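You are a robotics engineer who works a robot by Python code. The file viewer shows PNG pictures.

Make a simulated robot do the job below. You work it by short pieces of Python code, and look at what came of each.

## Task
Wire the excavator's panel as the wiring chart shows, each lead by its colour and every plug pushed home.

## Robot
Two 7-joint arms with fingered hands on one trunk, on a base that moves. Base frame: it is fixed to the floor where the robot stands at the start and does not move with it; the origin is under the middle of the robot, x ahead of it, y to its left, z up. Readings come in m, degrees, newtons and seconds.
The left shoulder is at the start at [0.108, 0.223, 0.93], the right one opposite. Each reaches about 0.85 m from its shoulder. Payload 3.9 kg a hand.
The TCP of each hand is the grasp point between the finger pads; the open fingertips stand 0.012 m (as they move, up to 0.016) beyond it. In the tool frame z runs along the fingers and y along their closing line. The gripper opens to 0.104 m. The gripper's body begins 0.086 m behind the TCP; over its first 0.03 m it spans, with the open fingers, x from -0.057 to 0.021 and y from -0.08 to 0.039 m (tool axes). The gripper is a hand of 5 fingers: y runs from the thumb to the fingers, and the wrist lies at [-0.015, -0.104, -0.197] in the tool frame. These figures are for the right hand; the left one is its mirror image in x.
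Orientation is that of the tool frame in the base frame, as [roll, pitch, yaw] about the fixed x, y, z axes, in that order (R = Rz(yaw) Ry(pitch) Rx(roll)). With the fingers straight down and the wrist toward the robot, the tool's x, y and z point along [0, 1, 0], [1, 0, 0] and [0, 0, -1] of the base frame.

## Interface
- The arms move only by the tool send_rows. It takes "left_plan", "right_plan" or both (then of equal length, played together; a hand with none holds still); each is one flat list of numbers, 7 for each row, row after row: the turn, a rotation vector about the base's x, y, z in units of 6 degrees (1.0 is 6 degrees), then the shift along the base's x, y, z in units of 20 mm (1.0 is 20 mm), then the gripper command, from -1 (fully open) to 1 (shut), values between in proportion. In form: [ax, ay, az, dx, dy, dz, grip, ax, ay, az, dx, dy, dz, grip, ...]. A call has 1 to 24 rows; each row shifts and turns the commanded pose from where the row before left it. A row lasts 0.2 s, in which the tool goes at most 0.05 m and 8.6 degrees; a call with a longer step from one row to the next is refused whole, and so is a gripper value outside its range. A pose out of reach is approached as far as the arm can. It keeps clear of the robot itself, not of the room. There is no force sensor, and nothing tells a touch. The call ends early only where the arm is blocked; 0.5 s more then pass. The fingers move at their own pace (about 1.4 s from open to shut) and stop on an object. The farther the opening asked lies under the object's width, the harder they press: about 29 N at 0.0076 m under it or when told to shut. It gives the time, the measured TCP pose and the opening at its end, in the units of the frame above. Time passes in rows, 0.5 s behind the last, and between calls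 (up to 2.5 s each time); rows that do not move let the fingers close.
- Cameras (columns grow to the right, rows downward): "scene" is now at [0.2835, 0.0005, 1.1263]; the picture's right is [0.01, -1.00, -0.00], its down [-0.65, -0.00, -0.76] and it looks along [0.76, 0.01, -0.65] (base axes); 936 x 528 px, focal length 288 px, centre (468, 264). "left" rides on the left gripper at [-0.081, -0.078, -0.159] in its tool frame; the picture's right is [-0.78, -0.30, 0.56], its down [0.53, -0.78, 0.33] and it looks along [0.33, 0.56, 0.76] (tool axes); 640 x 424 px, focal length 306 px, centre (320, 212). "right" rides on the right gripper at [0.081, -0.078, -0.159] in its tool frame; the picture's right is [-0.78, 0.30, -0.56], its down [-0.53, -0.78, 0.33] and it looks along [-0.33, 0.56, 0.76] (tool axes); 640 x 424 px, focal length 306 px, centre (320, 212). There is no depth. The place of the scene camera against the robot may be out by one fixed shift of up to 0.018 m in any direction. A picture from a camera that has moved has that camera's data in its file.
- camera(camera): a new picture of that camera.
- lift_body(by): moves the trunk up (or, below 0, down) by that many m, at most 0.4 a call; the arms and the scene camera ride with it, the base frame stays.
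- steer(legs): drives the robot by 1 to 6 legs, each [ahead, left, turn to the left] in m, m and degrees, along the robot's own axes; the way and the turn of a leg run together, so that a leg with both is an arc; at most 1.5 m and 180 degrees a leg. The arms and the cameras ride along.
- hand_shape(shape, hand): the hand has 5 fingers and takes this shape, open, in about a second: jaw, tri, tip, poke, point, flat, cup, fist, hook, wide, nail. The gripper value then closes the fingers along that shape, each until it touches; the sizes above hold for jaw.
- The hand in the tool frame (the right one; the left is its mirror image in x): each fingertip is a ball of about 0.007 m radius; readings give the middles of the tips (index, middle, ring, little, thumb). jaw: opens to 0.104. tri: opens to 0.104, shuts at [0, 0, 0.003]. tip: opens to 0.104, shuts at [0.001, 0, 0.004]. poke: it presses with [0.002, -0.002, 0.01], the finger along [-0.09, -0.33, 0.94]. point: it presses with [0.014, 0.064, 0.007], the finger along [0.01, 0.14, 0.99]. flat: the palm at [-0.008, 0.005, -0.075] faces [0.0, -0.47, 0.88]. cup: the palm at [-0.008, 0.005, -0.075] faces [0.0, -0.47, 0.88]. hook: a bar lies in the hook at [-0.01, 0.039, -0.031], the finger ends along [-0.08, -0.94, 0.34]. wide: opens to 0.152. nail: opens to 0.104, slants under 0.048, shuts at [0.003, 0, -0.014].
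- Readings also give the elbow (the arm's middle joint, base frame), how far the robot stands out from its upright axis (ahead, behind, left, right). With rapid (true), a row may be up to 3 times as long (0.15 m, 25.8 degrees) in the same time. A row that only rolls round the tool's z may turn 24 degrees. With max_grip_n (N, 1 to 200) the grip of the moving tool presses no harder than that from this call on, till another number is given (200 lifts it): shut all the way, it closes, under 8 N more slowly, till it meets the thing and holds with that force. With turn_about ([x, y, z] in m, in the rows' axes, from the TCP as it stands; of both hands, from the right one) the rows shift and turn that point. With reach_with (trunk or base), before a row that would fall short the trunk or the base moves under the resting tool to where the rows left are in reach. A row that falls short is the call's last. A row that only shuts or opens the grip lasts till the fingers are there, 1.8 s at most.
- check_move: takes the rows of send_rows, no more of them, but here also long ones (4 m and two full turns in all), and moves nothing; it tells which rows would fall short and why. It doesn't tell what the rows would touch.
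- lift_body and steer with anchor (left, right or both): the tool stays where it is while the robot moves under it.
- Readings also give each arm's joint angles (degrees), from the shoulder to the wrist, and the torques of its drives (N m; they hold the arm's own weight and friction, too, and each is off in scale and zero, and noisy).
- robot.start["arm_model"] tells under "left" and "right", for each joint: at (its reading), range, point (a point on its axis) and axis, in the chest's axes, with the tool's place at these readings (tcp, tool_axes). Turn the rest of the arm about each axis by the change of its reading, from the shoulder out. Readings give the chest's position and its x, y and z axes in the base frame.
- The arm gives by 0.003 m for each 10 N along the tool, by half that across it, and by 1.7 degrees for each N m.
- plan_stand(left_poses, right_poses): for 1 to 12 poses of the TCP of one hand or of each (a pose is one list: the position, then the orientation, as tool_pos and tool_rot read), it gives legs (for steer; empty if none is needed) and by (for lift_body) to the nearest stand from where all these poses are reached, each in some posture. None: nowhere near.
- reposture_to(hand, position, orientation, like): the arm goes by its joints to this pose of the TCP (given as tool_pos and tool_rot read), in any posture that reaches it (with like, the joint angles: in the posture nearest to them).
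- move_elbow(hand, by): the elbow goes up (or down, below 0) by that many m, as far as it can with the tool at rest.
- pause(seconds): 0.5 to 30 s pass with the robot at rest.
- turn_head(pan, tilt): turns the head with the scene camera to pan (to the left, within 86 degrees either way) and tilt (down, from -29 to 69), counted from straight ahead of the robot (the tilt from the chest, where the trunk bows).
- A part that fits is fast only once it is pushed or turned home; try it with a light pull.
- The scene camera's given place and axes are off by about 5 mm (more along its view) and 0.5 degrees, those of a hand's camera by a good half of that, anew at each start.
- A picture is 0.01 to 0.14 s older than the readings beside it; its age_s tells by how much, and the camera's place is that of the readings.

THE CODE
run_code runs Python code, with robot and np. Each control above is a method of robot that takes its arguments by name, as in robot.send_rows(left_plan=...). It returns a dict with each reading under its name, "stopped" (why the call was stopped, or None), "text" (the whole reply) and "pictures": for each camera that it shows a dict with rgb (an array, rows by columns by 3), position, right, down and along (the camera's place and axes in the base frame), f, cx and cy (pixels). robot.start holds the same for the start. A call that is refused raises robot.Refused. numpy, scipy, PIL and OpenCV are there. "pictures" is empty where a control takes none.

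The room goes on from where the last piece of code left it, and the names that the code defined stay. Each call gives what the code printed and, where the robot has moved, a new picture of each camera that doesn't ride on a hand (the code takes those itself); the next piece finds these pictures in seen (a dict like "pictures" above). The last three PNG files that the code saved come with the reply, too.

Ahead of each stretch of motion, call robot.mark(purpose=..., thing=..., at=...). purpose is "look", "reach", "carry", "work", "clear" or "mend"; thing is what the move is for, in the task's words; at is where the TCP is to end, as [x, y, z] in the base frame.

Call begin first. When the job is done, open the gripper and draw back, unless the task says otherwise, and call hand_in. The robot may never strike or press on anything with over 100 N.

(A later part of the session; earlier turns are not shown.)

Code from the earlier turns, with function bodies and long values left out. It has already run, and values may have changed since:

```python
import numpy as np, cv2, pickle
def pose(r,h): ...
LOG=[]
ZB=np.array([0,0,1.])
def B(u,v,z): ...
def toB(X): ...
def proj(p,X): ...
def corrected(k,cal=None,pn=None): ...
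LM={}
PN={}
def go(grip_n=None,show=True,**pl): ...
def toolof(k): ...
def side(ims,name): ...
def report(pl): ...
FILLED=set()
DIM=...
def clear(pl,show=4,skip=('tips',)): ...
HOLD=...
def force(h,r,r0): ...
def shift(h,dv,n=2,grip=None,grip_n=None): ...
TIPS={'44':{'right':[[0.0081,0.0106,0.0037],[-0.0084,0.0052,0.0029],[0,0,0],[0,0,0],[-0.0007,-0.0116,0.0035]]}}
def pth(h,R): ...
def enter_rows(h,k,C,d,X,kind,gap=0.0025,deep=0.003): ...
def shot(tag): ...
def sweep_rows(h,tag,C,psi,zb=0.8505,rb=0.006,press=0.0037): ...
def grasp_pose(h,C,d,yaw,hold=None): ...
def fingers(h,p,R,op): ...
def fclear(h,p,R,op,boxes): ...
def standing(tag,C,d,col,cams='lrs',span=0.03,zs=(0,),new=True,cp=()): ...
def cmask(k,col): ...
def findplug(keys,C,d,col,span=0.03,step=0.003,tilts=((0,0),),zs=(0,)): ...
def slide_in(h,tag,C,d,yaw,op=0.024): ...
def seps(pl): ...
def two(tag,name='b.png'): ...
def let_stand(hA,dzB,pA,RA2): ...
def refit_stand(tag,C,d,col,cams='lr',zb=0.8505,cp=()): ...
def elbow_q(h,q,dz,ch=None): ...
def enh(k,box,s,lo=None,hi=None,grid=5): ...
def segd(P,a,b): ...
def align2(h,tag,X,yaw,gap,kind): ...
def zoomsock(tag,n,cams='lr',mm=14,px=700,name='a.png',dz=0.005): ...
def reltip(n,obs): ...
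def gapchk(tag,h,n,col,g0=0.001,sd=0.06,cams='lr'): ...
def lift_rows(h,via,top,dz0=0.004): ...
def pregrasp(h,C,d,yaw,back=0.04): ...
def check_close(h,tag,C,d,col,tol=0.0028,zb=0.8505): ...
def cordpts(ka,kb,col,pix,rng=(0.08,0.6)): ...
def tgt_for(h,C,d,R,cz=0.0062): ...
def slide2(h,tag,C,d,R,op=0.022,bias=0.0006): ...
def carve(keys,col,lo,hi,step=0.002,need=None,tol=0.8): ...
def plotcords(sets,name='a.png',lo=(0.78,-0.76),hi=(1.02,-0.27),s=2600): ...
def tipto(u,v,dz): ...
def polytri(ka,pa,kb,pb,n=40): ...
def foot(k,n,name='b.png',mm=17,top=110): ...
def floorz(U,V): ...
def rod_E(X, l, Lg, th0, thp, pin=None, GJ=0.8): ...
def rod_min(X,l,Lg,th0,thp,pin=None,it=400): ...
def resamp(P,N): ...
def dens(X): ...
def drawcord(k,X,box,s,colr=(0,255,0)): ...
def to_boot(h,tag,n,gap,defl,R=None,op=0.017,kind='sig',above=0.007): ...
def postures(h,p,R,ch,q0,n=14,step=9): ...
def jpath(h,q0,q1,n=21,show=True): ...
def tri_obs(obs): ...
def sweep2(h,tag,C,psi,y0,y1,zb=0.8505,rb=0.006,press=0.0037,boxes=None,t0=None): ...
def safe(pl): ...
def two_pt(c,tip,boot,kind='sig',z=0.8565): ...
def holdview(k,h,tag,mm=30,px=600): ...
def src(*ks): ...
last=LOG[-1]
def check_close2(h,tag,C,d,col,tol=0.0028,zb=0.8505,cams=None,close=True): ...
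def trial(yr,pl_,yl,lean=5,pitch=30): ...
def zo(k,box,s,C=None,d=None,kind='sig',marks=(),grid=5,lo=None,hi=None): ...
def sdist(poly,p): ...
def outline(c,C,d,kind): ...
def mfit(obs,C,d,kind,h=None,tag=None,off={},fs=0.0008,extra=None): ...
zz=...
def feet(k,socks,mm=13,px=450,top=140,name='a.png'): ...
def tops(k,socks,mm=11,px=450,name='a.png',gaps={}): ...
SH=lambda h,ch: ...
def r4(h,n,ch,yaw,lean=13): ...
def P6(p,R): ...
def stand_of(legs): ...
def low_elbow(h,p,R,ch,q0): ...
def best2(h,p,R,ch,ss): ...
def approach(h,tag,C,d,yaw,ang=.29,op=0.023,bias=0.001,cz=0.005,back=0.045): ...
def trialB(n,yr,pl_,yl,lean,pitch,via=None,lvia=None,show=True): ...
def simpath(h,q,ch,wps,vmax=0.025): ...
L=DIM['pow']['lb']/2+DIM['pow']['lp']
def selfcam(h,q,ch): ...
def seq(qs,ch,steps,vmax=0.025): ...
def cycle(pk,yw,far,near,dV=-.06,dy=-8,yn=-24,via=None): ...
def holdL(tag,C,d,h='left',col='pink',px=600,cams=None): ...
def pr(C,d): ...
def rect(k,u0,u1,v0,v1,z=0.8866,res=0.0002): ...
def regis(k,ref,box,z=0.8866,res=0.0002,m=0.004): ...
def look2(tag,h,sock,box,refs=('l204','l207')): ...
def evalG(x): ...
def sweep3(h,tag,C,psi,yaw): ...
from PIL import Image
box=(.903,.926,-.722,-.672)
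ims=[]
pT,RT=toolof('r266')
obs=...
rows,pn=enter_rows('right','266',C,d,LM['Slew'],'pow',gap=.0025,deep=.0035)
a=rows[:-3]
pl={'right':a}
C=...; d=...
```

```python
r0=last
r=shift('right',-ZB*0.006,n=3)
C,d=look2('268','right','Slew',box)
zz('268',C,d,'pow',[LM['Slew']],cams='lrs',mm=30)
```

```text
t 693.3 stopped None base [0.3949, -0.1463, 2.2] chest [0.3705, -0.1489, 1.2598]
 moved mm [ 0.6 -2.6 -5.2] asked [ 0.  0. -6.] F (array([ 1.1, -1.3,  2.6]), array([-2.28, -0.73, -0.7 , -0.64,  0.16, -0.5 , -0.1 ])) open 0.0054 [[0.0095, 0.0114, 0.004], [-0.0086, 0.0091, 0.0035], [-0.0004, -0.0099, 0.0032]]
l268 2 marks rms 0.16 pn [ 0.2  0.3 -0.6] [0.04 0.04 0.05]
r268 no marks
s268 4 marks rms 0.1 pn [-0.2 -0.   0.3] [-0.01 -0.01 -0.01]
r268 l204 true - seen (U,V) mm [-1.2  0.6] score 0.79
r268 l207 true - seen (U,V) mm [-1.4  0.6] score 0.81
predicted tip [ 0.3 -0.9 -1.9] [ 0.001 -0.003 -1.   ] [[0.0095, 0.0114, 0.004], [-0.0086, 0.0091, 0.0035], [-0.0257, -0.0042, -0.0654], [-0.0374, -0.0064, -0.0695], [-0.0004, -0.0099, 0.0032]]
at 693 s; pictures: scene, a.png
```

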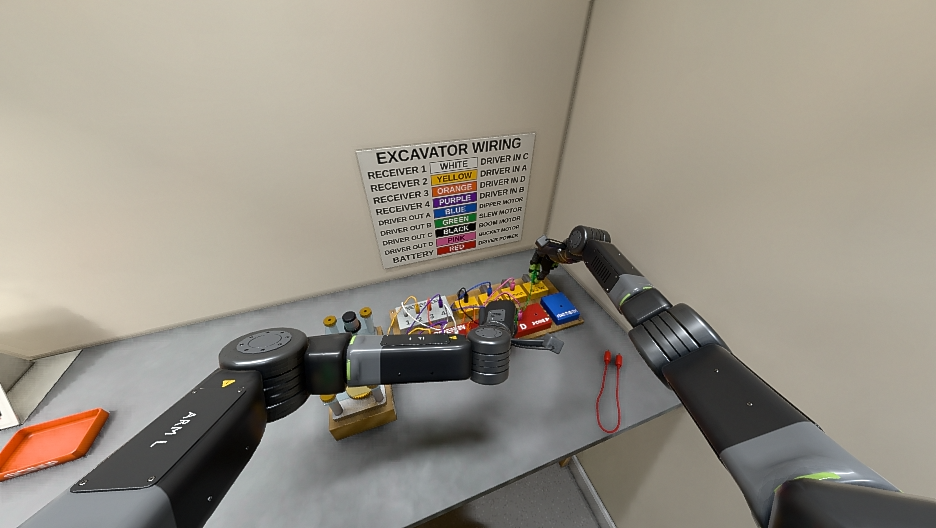

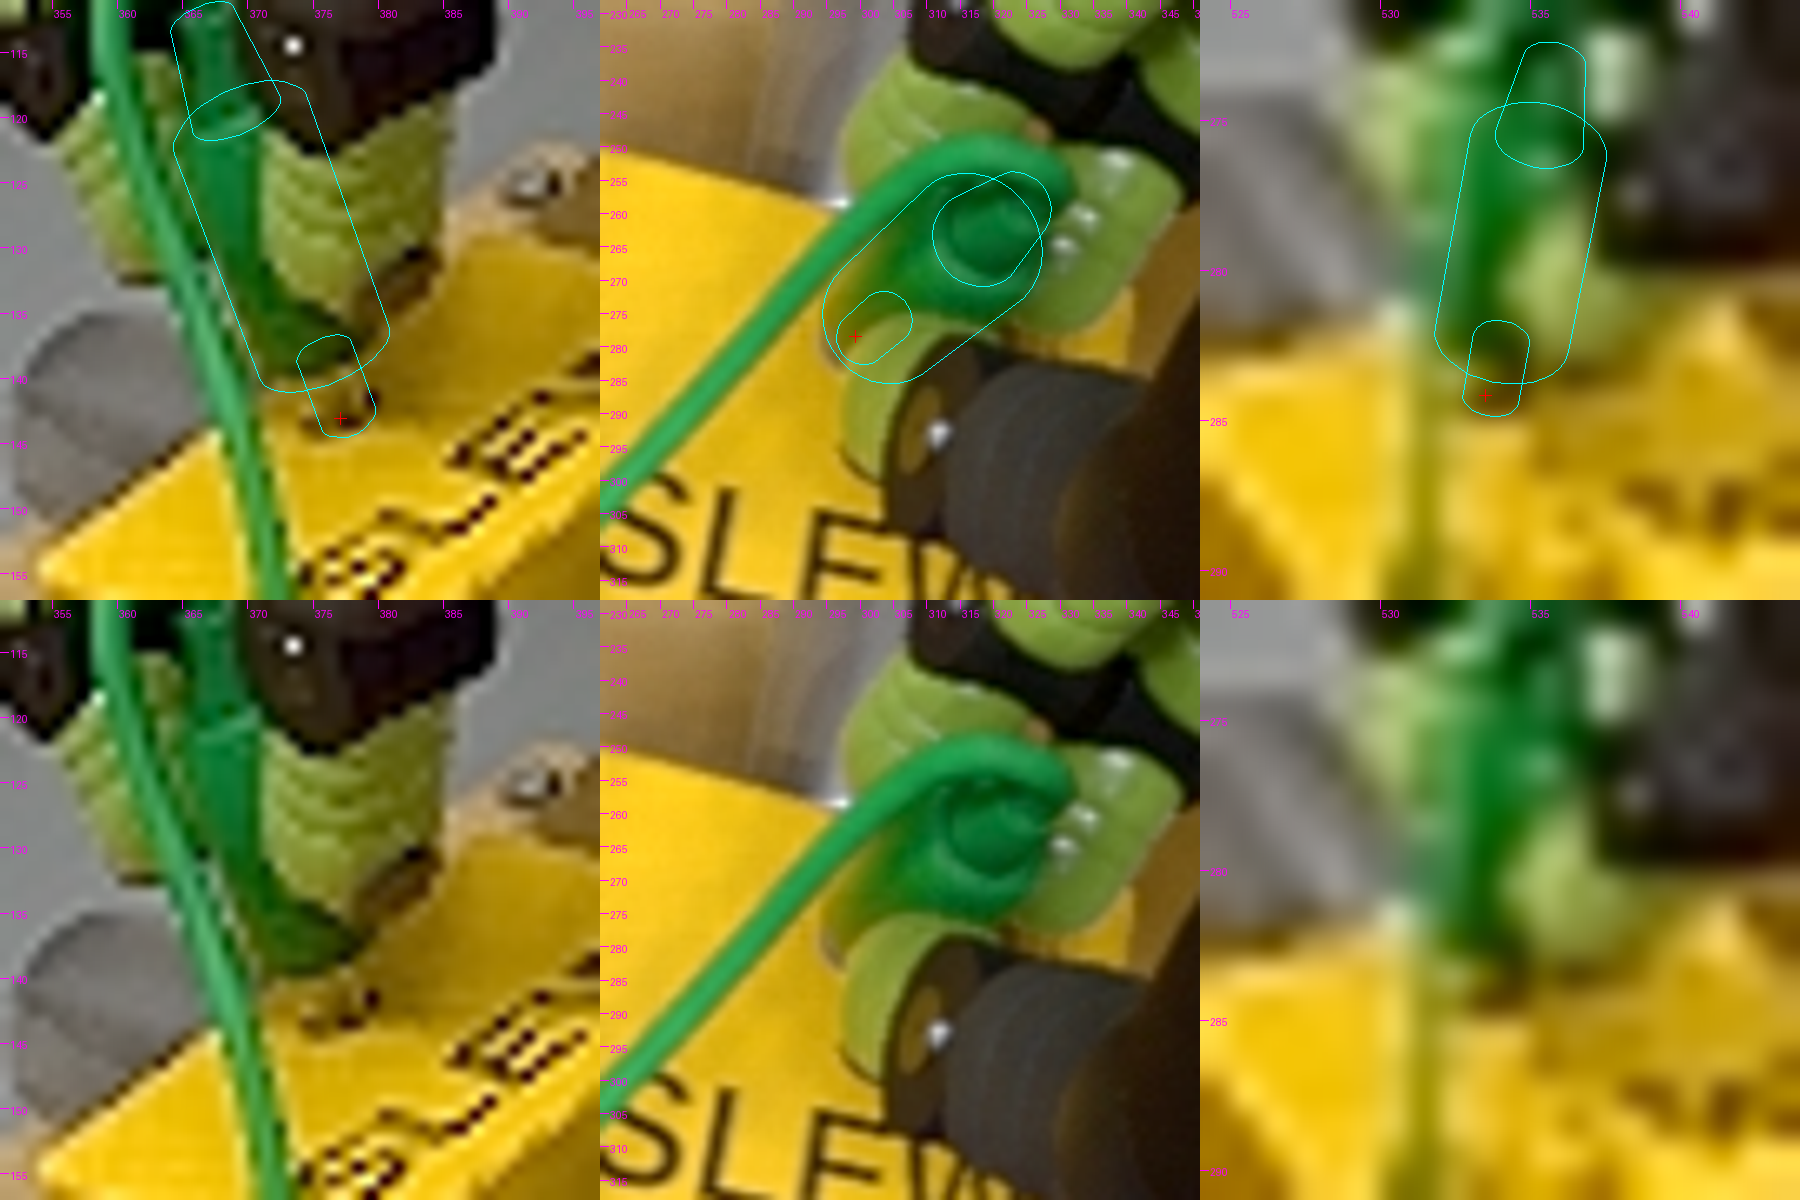

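```python
ims=[]
for k in ['l266','l267','l268']:
    ims.append(zo(k,(364,128,388,152),600/24,marks=[LM['Slew']],grid=2))
side(ims,'a.png')
ims=[]
for k in ['s266','s267','s268']:
    ims.append(zo(k,(528,277,540,289),600/12,marks=[LM['Slew']],grid=2))
side(ims,'b.png')
ims=[]
for k in ['r266','r267','r268']:
    ims.append(zo(k,(284,262,324,302),600/40,marks=[LM['Slew']],grid=5))
side(ims,'c.png')
```

```text
at 693 s; pictures: a.png, b.png, c.png
```

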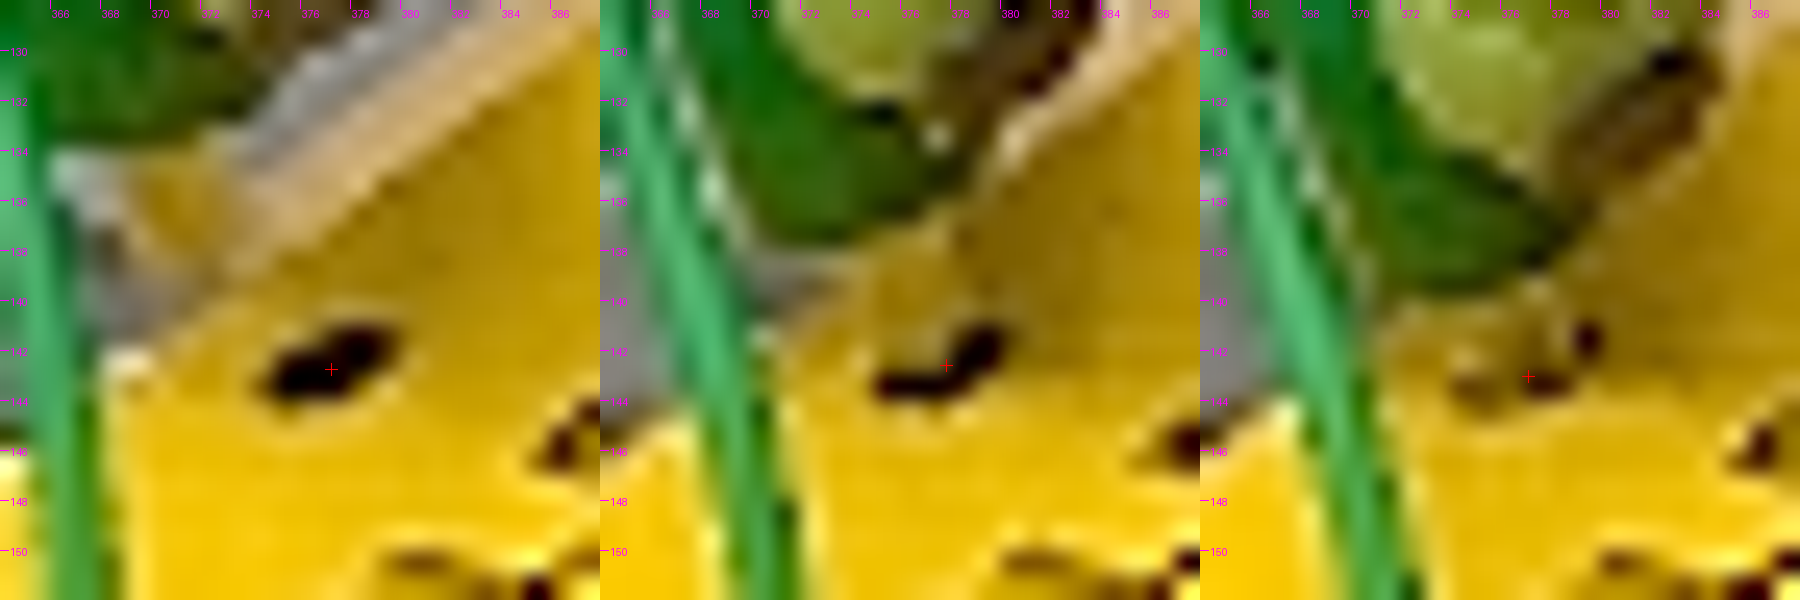

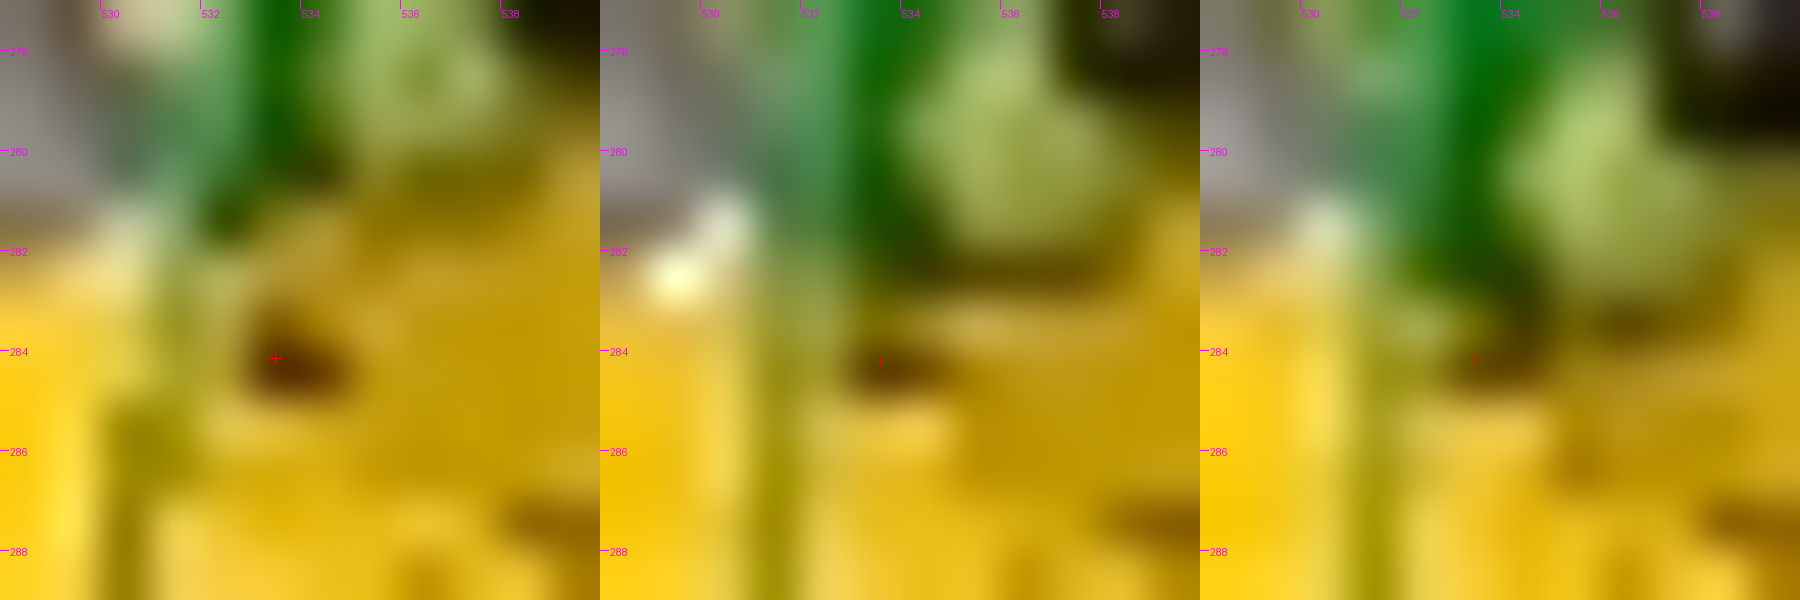

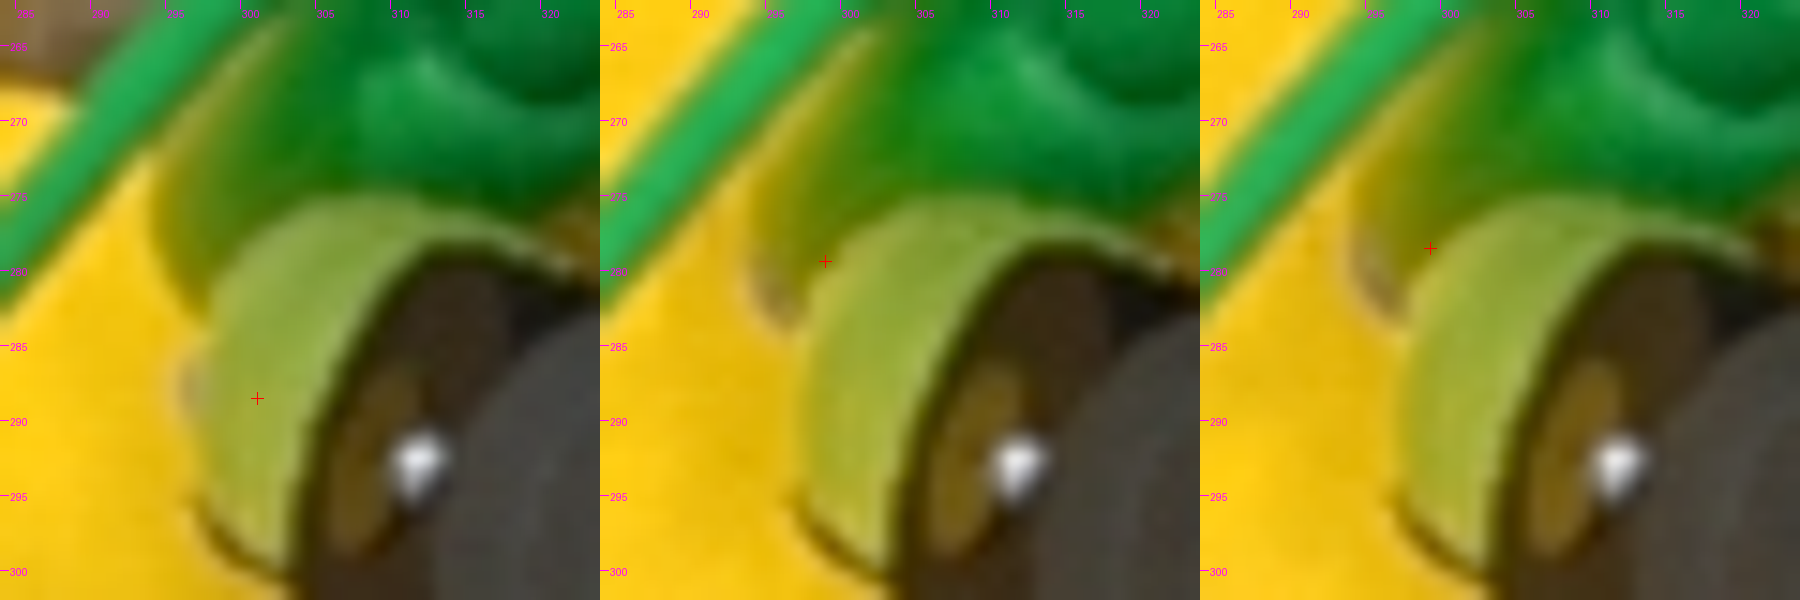

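```python
for tag,lb in (('267',[(370.3,137.3),(372.5,137.9),(375,137.4),(377.2,136.4),(378.7,134.8)]),('268',[(371.0,139.0),(373.5,139.8),(376.0,139.3),(378.0,138.3),(379.3,136.8)])):
    pT,RT=toolof('r'+tag); C=pT+RT@HOLD['right'][0]; d=RT@HOLD['right'][1]
    rb=[(294.0,276.0),(295.0,272.5),(301.5,263.5),(318.5,276.0),(325.0,272.0)] if tag=='267' else [(294.0,275.5),(295.0,272.0),(301.3,263.5),(318.5,275.8),(325.0,272.0)]
    obs=[('l'+tag,'b',lb),('r'+tag,'b',rb),('r'+tag,'c',[(311.5,265.5),(317,271.2),(322.5,270.0)])]
    Cx,dx=mfit(obs,C,d,'pow',h='right',tag=tag); print(tag,'tip-socket',((toB(Cx+dx*L)-toB(LM['Slew']))*1000).round(1))
for i,x in enumerate(LOG):
    p=toB(np.array(x['right_tool_pos']))
    if abs(p[0]-.935)<.01 and abs(p[1]+.623)<.01: print(i,x['t'],p.round(4),force('right',x,LOG[i-1])[0],np.array(x['right_fingertips'])[[0,1,4],1])
```

```text
rms 0.62 sd [0.36 0.16 0.45 0.02 0.02] d [ 0.025  0.    -1.   ]
in tool [0.0023 0.0021 0.0054] [-0.229  0.038  0.973] fd [11.5 12.8 12.3]
267 tip-socket [0.2 0.5 3.3]
rms 0.74 sd [0.36 0.16 0.46 0.02 0.02] d [ 0.032 -0.004 -0.999]
in tool [0.0026 0.0019 0.0048] [-0.232  0.042  0.972] fd [11.6 13.2 12.2]
268 tip-socket [ 0.7 -0.3  0.2]
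241 600.7 [ 0.9352 -0.6202  0.9245] [ 13.   -4.5 -12.8] [ 0.005   0.0143 -0.0064]
242 604.2 [ 0.9349 -0.6233  0.9183] [0.1 1.1 0.3] [ 0.005   0.0143 -0.0074]
243 605.6 [ 0.9353 -0.6243  0.9132] [-3.8 -0.4  4.3] [ 0.005   0.0143 -0.0075]
244 607.1 [ 0.9341 -0.6251  0.9028] [-2.7 -0.4 10.7] [ 0.0037  0.0129 -0.0062]
245 608.1 [ 0.9338 -0.6236  0.9044] [  7.9   0.2 -17.3] [ 0.0037  0.0138 -0.0079]
246 609.4 [ 0.94   -0.6249  0.924 ] [-1.7  0.1  2. ] [ 0.0176  0.0175 -0.0193]
at 693 s; pictures: none, as the robot has not moved
```

```python
ims=[]
for k,n in [('l227','Bucket'),('l228','Bucket'),('l268','Slew')]:
    u,v=proj(corrected(k),LM[n]); ims.append(zo(k,(int(u)-12,int(v)-16,int(u)+12,int(v)+8),600/24,marks=[LM[n]],grid=2))
side(ims,'a.png')
ims=[]
for k,n in [('r232','OD'),('r233','OD'),('r234','OD')]:
    u,v=proj(corrected(k),LM[n]); ims.append(zo(k,(int(u)-14,int(v)-19,int(u)+14,int(v)+9),600/28,marks=[LM[n]],grid=2))
side(ims,'b.png')
```

```text
at 693 s; pictures: a.png, b.png
```

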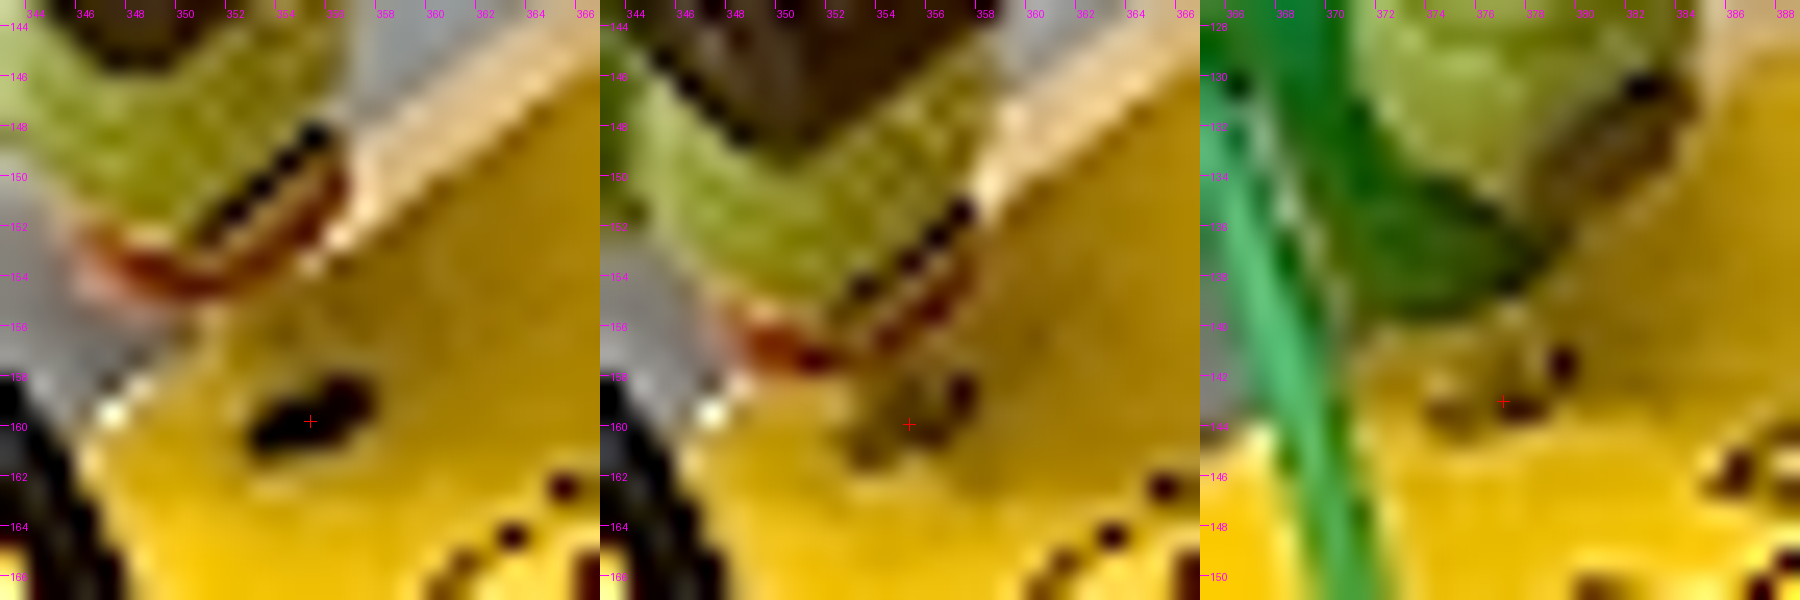

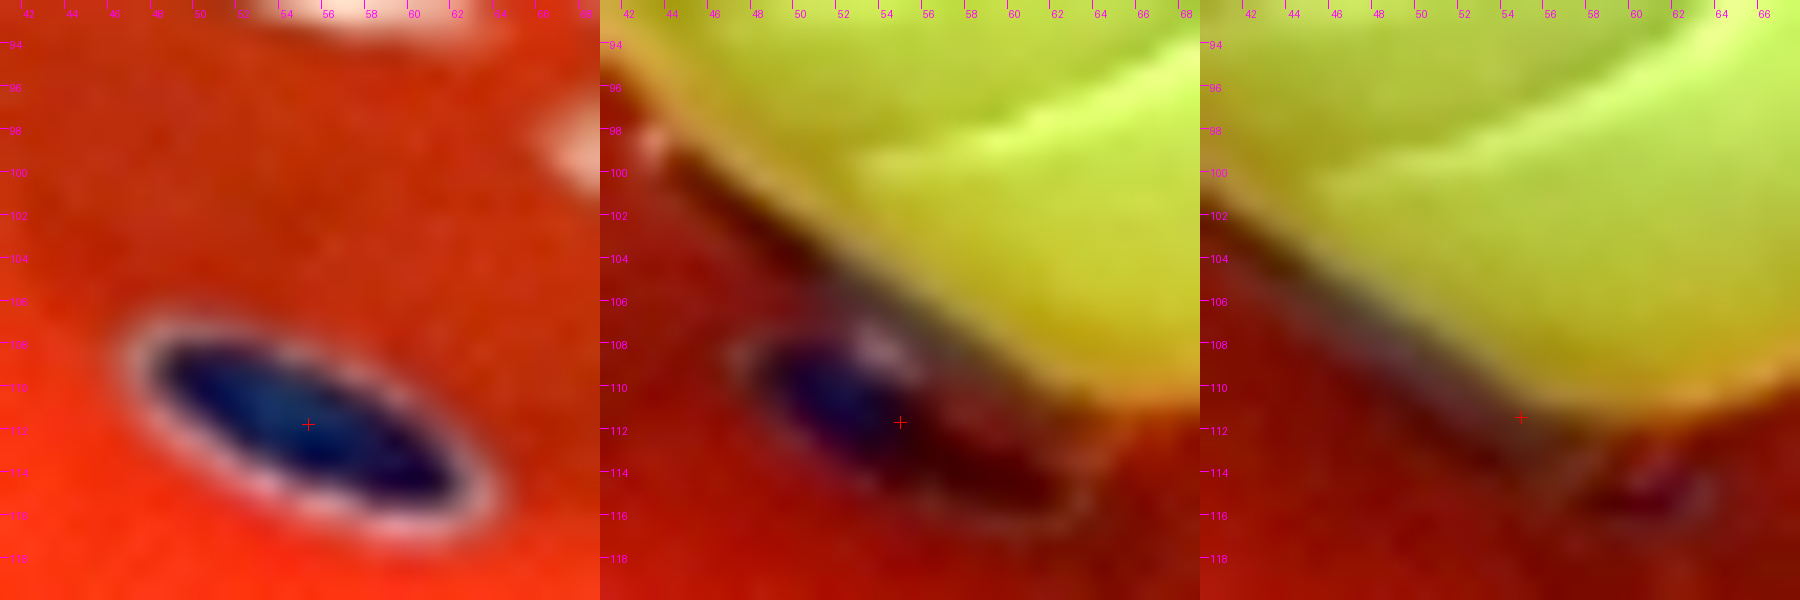

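```python
r1=last
robot.mark(purpose='work',thing='push green plug home in SLEW MOTOR',at=(pose(last,'right')[0]-ZB*0.009).tolist())
r=shift('right',B(-.0007,.0006,-0.004),n=2,grip_n=12)
print(force('right',r,r0)[0])
C,d=look2('269','right','Slew',box)
ims=[]
for k,n in [('l268','Slew'),('l269','Slew')]:
    u,v=proj(corrected(k),LM[n]); ims.append(zo(k,(int(u)-18,int(v)-28,int(u)+18,int(v)+8),600/36,marks=[LM[n]],grid=2))
ims.append(zo('r269',(280,240,340,300),10,C,d,'pow',marks=[LM['Slew']]))
side(ims,'a.png')
```

```text
t 694.1 stopped None base [0.3949, -0.1463, 2.2] chest [0.37, -0.1488, 1.2598]
 moved mm [-0.1  1.2 -2.3] asked [-0.7  0.6 -4. ] F (array([ 1.8, -1. ,  2.4]), array([-2.6 , -0.14, -0.89, -0.2 , -0.05, -0.45,  0.09])) open 0.0055 [[0.0079, 0.0116, 0.0037], [-0.0086, 0.0091, 0.0035], [-0.0004, -0.0099, 0.0032]]
[ 2.9 -2.4  5. ]
l269 2 marks rms 0.16 pn [ 0.1  0.2 -0.7] [0.04 0.04 0.05]
r269 no marks
s269 4 marks rms 0.07 pn [-0.1 -0.   0.2] [-0.   -0.01 -0.02]
r269 l204 true - seen (U,V) mm [-0.8  0.6] score 0.78
r269 l207 true - seen (U,V) mm [-0.8  0.6] score 0.8
predicted tip [ 0.8 -0.6 -4.1] [ 0.005 -0.006 -1.   ] [[0.0079, 0.0116, 0.0037], [-0.0086, 0.0091, 0.0035], [-0.0257, -0.0042, -0.0654], [-0.0374, -0.0064, -0.0695], [-0.0004, -0.0099, 0.0032]]
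at 694 s; pictures: scene, a.png
```

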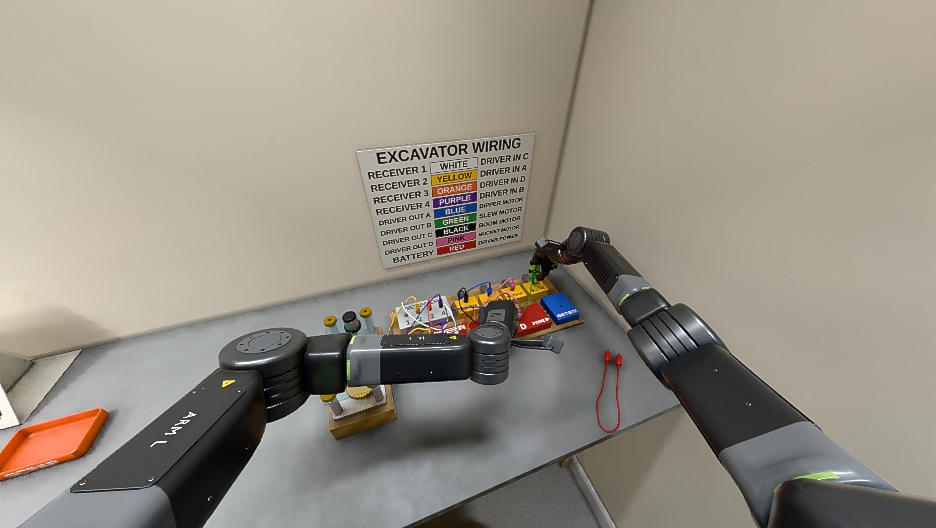

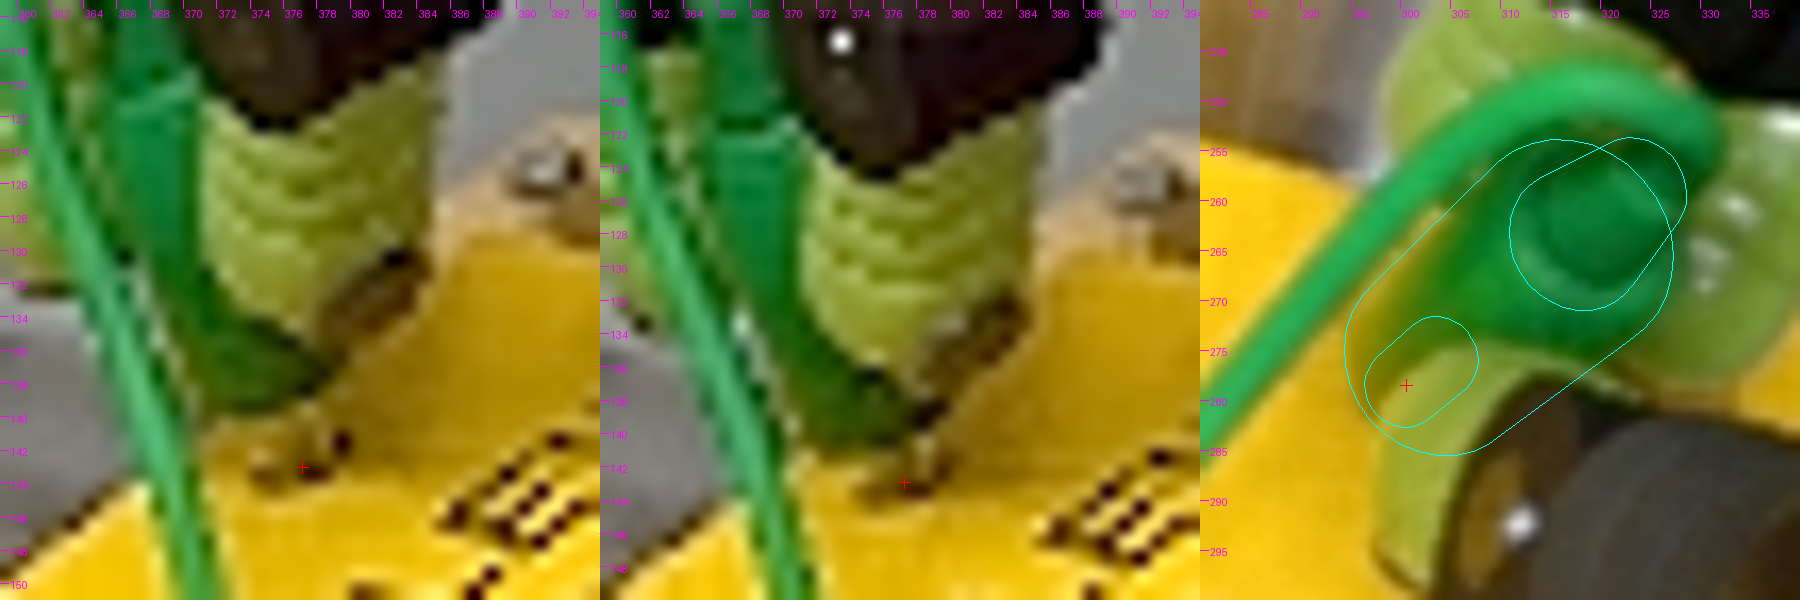

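```python
FILLED.add('Slew')
r=shift('right',B(0,0.0005,-0.016),n=5,grip_n=12)
print(force('right',r,r0)[0])
C,d=look2('270','right','Slew',box)
ims=[]
for k,n in [('l269','Slew'),('l270','Slew')]:
    u,v=proj(corrected(k),LM[n]); ims.append(zo(k,(int(u)-18,int(v)-28,int(u)+18,int(v)+8),600/36,marks=[LM[n]],grid=2))
ims.append(zo('r270',(280,240,340,300),10,C,d,'pow',marks=[LM['Slew']]))
side(ims,'a.png'); feet('l270',['Slew','Bucket'],name='b.png')
```

```text
t 695.4 stopped None base [0.3948, -0.1463, 2.2] chest [0.3672, -0.1488, 1.2614]
 moved mm [ -1.    0.3 -10.7] asked [  0.    0.5 -16. ] F (array([-5.6, -0.3,  9.1]), array([-3.94, -2.  , -1.26, -2.25, -0.45, -0.05, -0.17])) open 0.006 [[0.0079, 0.0116, 0.0037], [-0.009, 0.0088, 0.0035], [-0.0004, -0.0099, 0.0032]]
[-2.9 -2.6 14.1]
l270 2 marks rms 0.15 pn [ 0.1  0.4 -0.6] [0.04 0.04 0.06]
r270 no marks
s270 4 marks rms 0.09 pn [-0.1  0.   0.2] [-0.   -0.02 -0.  ]
r270 l204 true - seen (U,V) mm [0.  0.4] score 0.67
r270 l207 true - seen (U,V) mm [-0.2  0.4] score 0.68
predicted tip [  0.7  -0.6 -15.5] [ 0.01  -0.005 -1.   ] [[0.0079, 0.0116, 0.0037], [-0.009, 0.0088, 0.0035], [-0.0257, -0.0042, -0.0654], [-0.0374, -0.0064, -0.0695], [-0.0004, -0.0099, 0.0032]]
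at 695 s; pictures: scene, a.png, b.png
```

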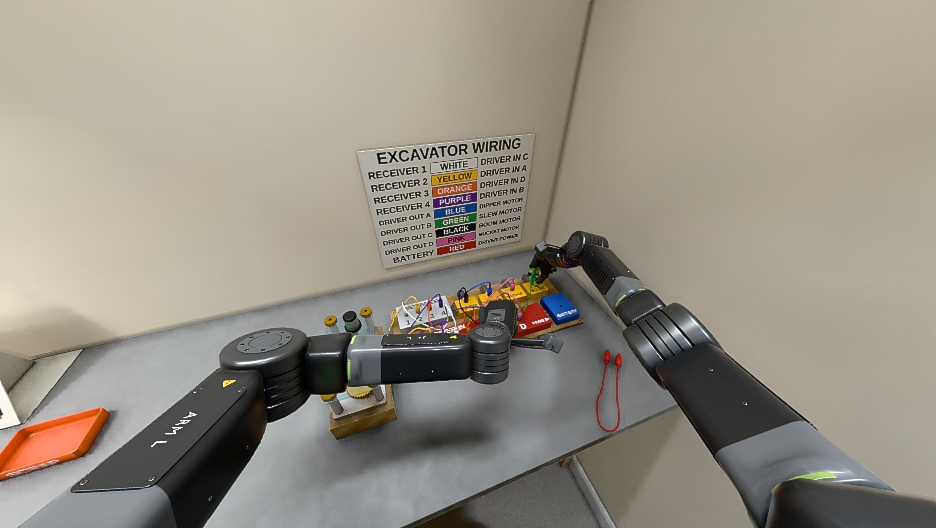

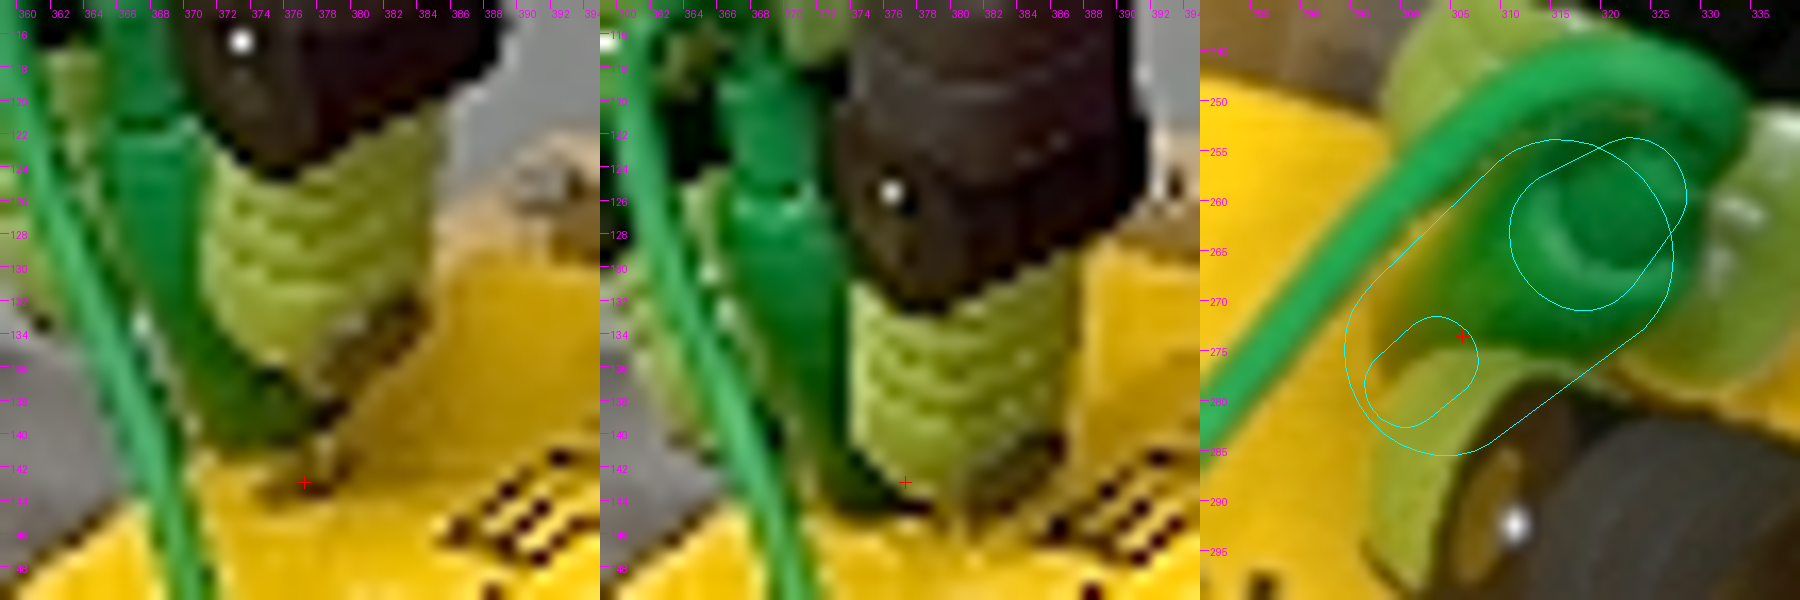

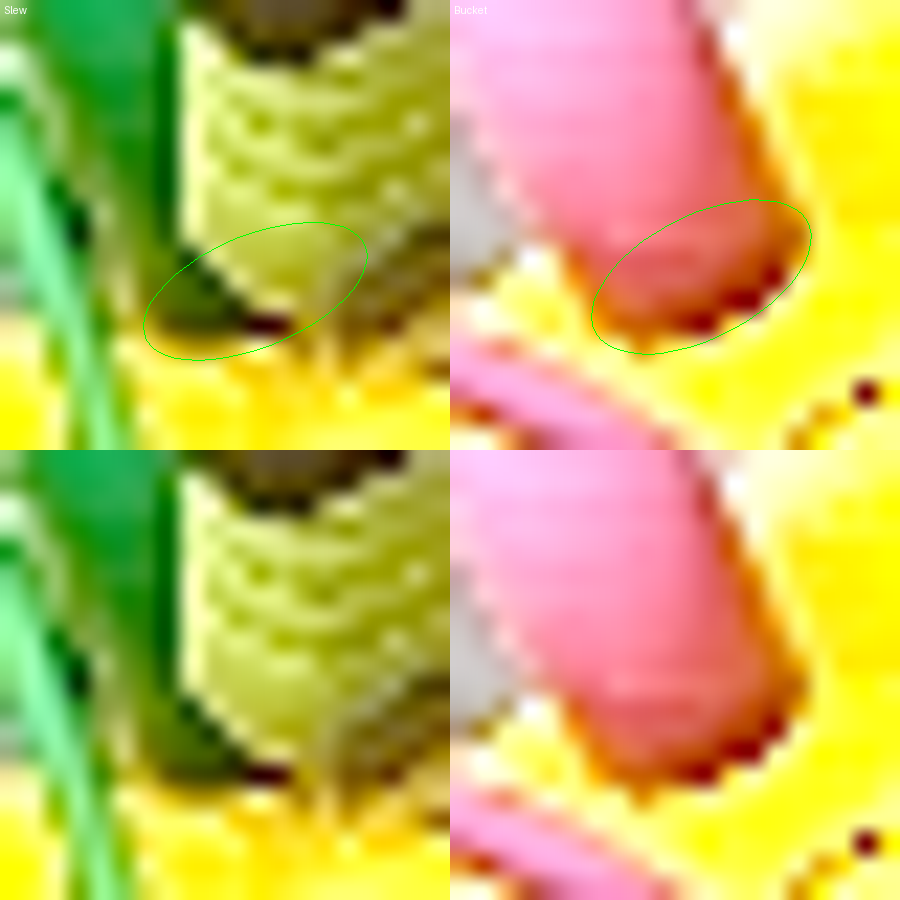

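```python
r=shift('right',ZB*0.013,n=3)
print(force('right',r,r0)[0])
C,d=look2('271','right','Slew',box)
ims=[]
for k,n in [('l270','Slew'),('l271','Slew')]:
    u,v=proj(corrected(k),LM[n]); ims.append(zo(k,(int(u)-18,int(v)-28,int(u)+18,int(v)+8),600/36,marks=[LM[n]],grid=2))
side(ims,'a.png'); feet('l271',['Slew','Bucket'],name='b.png')
```

```text
t 696.3 stopped None base [0.3949, -0.1463, 2.2] chest [0.3718, -0.1507, 1.2607]
 moved mm [-0.6 -0.5  1.7] asked [ 0.  0. 13.] F (array([  5.5,  -1.4, -16.7]), array([9.06, 0.89, 2.69, 4.85, 1.28, 0.67, 0.35])) open 0.0043 [[0.0082, 0.0116, 0.0041], [-0.0093, 0.0095, 0.0043], [-0.0004, -0.0099, 0.0032]]
[ 2.6 -4.  -2.6]
l271 2 marks rms 0.09 pn [ 0.2  0.6 -0.3] [0.03 0.01 0.07]
r271 no marks
s271 4 marks rms 0.07 pn [-0.2 -0.   0.2] [-0.01  0.   -0.  ]
r271 l204 true - seen (U,V) mm [-1.2  0.2] score 0.72
r271 l207 true - seen (U,V) mm [-1.4  0.2] score 0.75
predicted tip [ -0.6  -1.2 -13.9] [-0.003 -0.009 -1.   ] [[0.0082, 0.0116, 0.0041], [-0.0093, 0.0095, 0.0043], [-0.0257, -0.0042, -0.0654], [-0.0374, -0.0064, -0.0695], [-0.0004, -0.0099, 0.0032]]
at 696 s; pictures: scene, a.png, b.png
```

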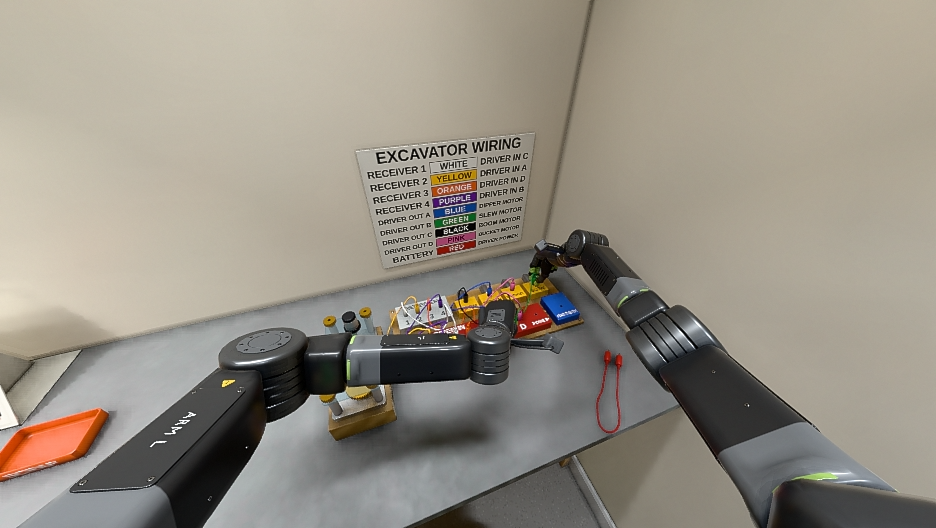

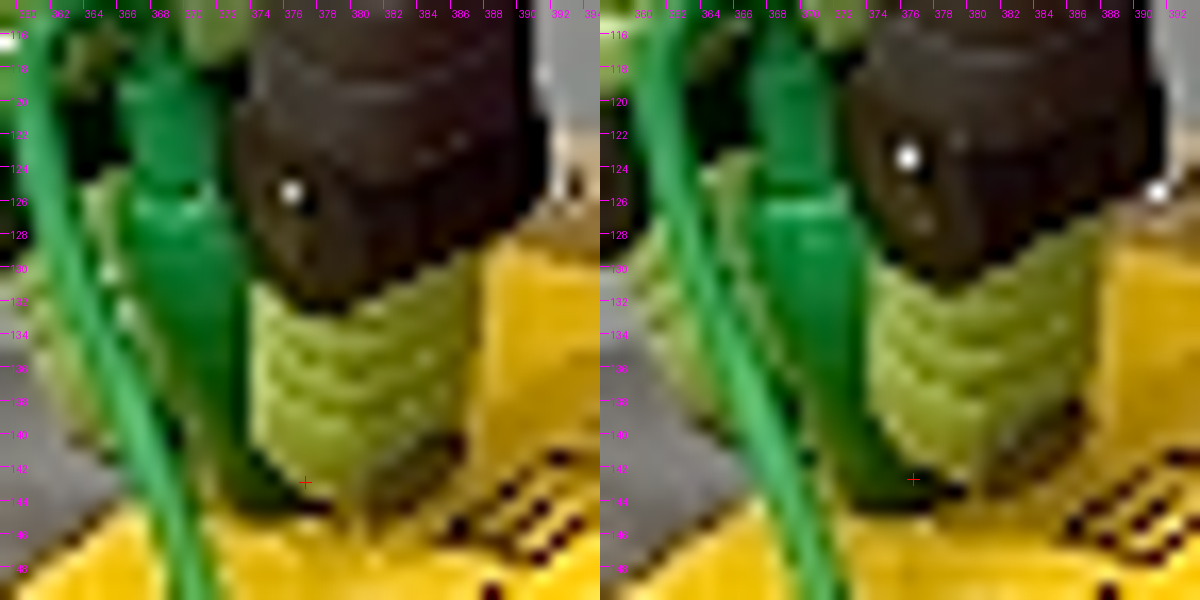

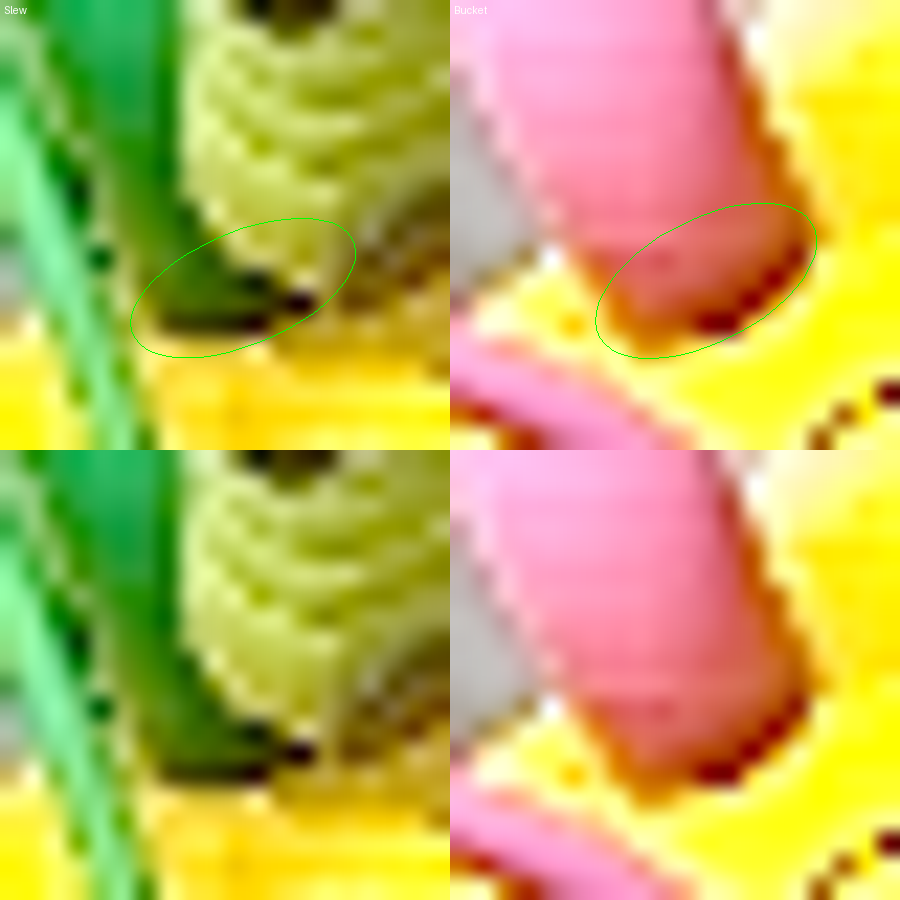

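```python
rows,tgb=to_boot('right','271','Slew',0,-0.0035,op=.021,kind='pow',above=.008)
pl={'right':rows}; report(pl); clear(pl)
if safe(pl):
    robot.mark(purpose='clear',thing='green plug in SLEW MOTOR',at=tgb.tolist())
    r=go(**pl); shot('272')
    feet('l272',['Slew','Bucket'],name='b.png')
    ims=[]
    for n in ['Slew','Bucket']:
        u,v=proj(corrected('l272'),LM[n]); ims.append(zo('l272',(int(u)-24,int(v)-32,int(u)+16,int(v)+8),600/40,LM[n]+ZB*DIM['pow']['lb']/2,-ZB,'pow',grid=2))
    ims.append(zo('r272',(270,230,360,320),600/90,LM['Slew']+ZB*DIM['pow']['lb']/2,-ZB,'pow'))
    side(ims,'a.png'); print(TIPS['272']['left'])
```

```text
shift [ 2.8  2.9 22.9]
right 4 q [ 63.  20. -37.  35.  56. -53.  -1.] elbow end [ 0.53 -0.65  1.13] minV -0.653 minZ 1.126 wrist [ 0.83 -0.73  1.11] err 0.0 margin 29.0
[(0.045, 'r:wallR', 0, 'wrist'), (0.047, 'r:pBucket', 3, 'tips'), (0.055, 'r:panel', 0, 'mcp'), (0.073, 'arms', 0, ('cam', 'elbow'))]
safe
t 697.5 stopped None base [0.3948, -0.1463, 2.2] chest [0.3707, -0.1496, 1.2598]
  right [1.1042, -0.3829, 0.9223] [-179.1, -13.4, 95.2] open 0.0198 q [62.6, 20.4, -36.9, 34.9, 55.6, -53.6, -1.3] elbow [0.7023, -0.4615, 1.1296]
[[-0.0093, 0.0156, 0.0051], [0.009, 0.0041, 0.0016], [0.0247, -0.0037, -0.0649], [0.0371, -0.0063, -0.0695], [0.0013, -0.0068, 0.0026]]
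at 697 s; pictures: scene, b.png, a.png
```

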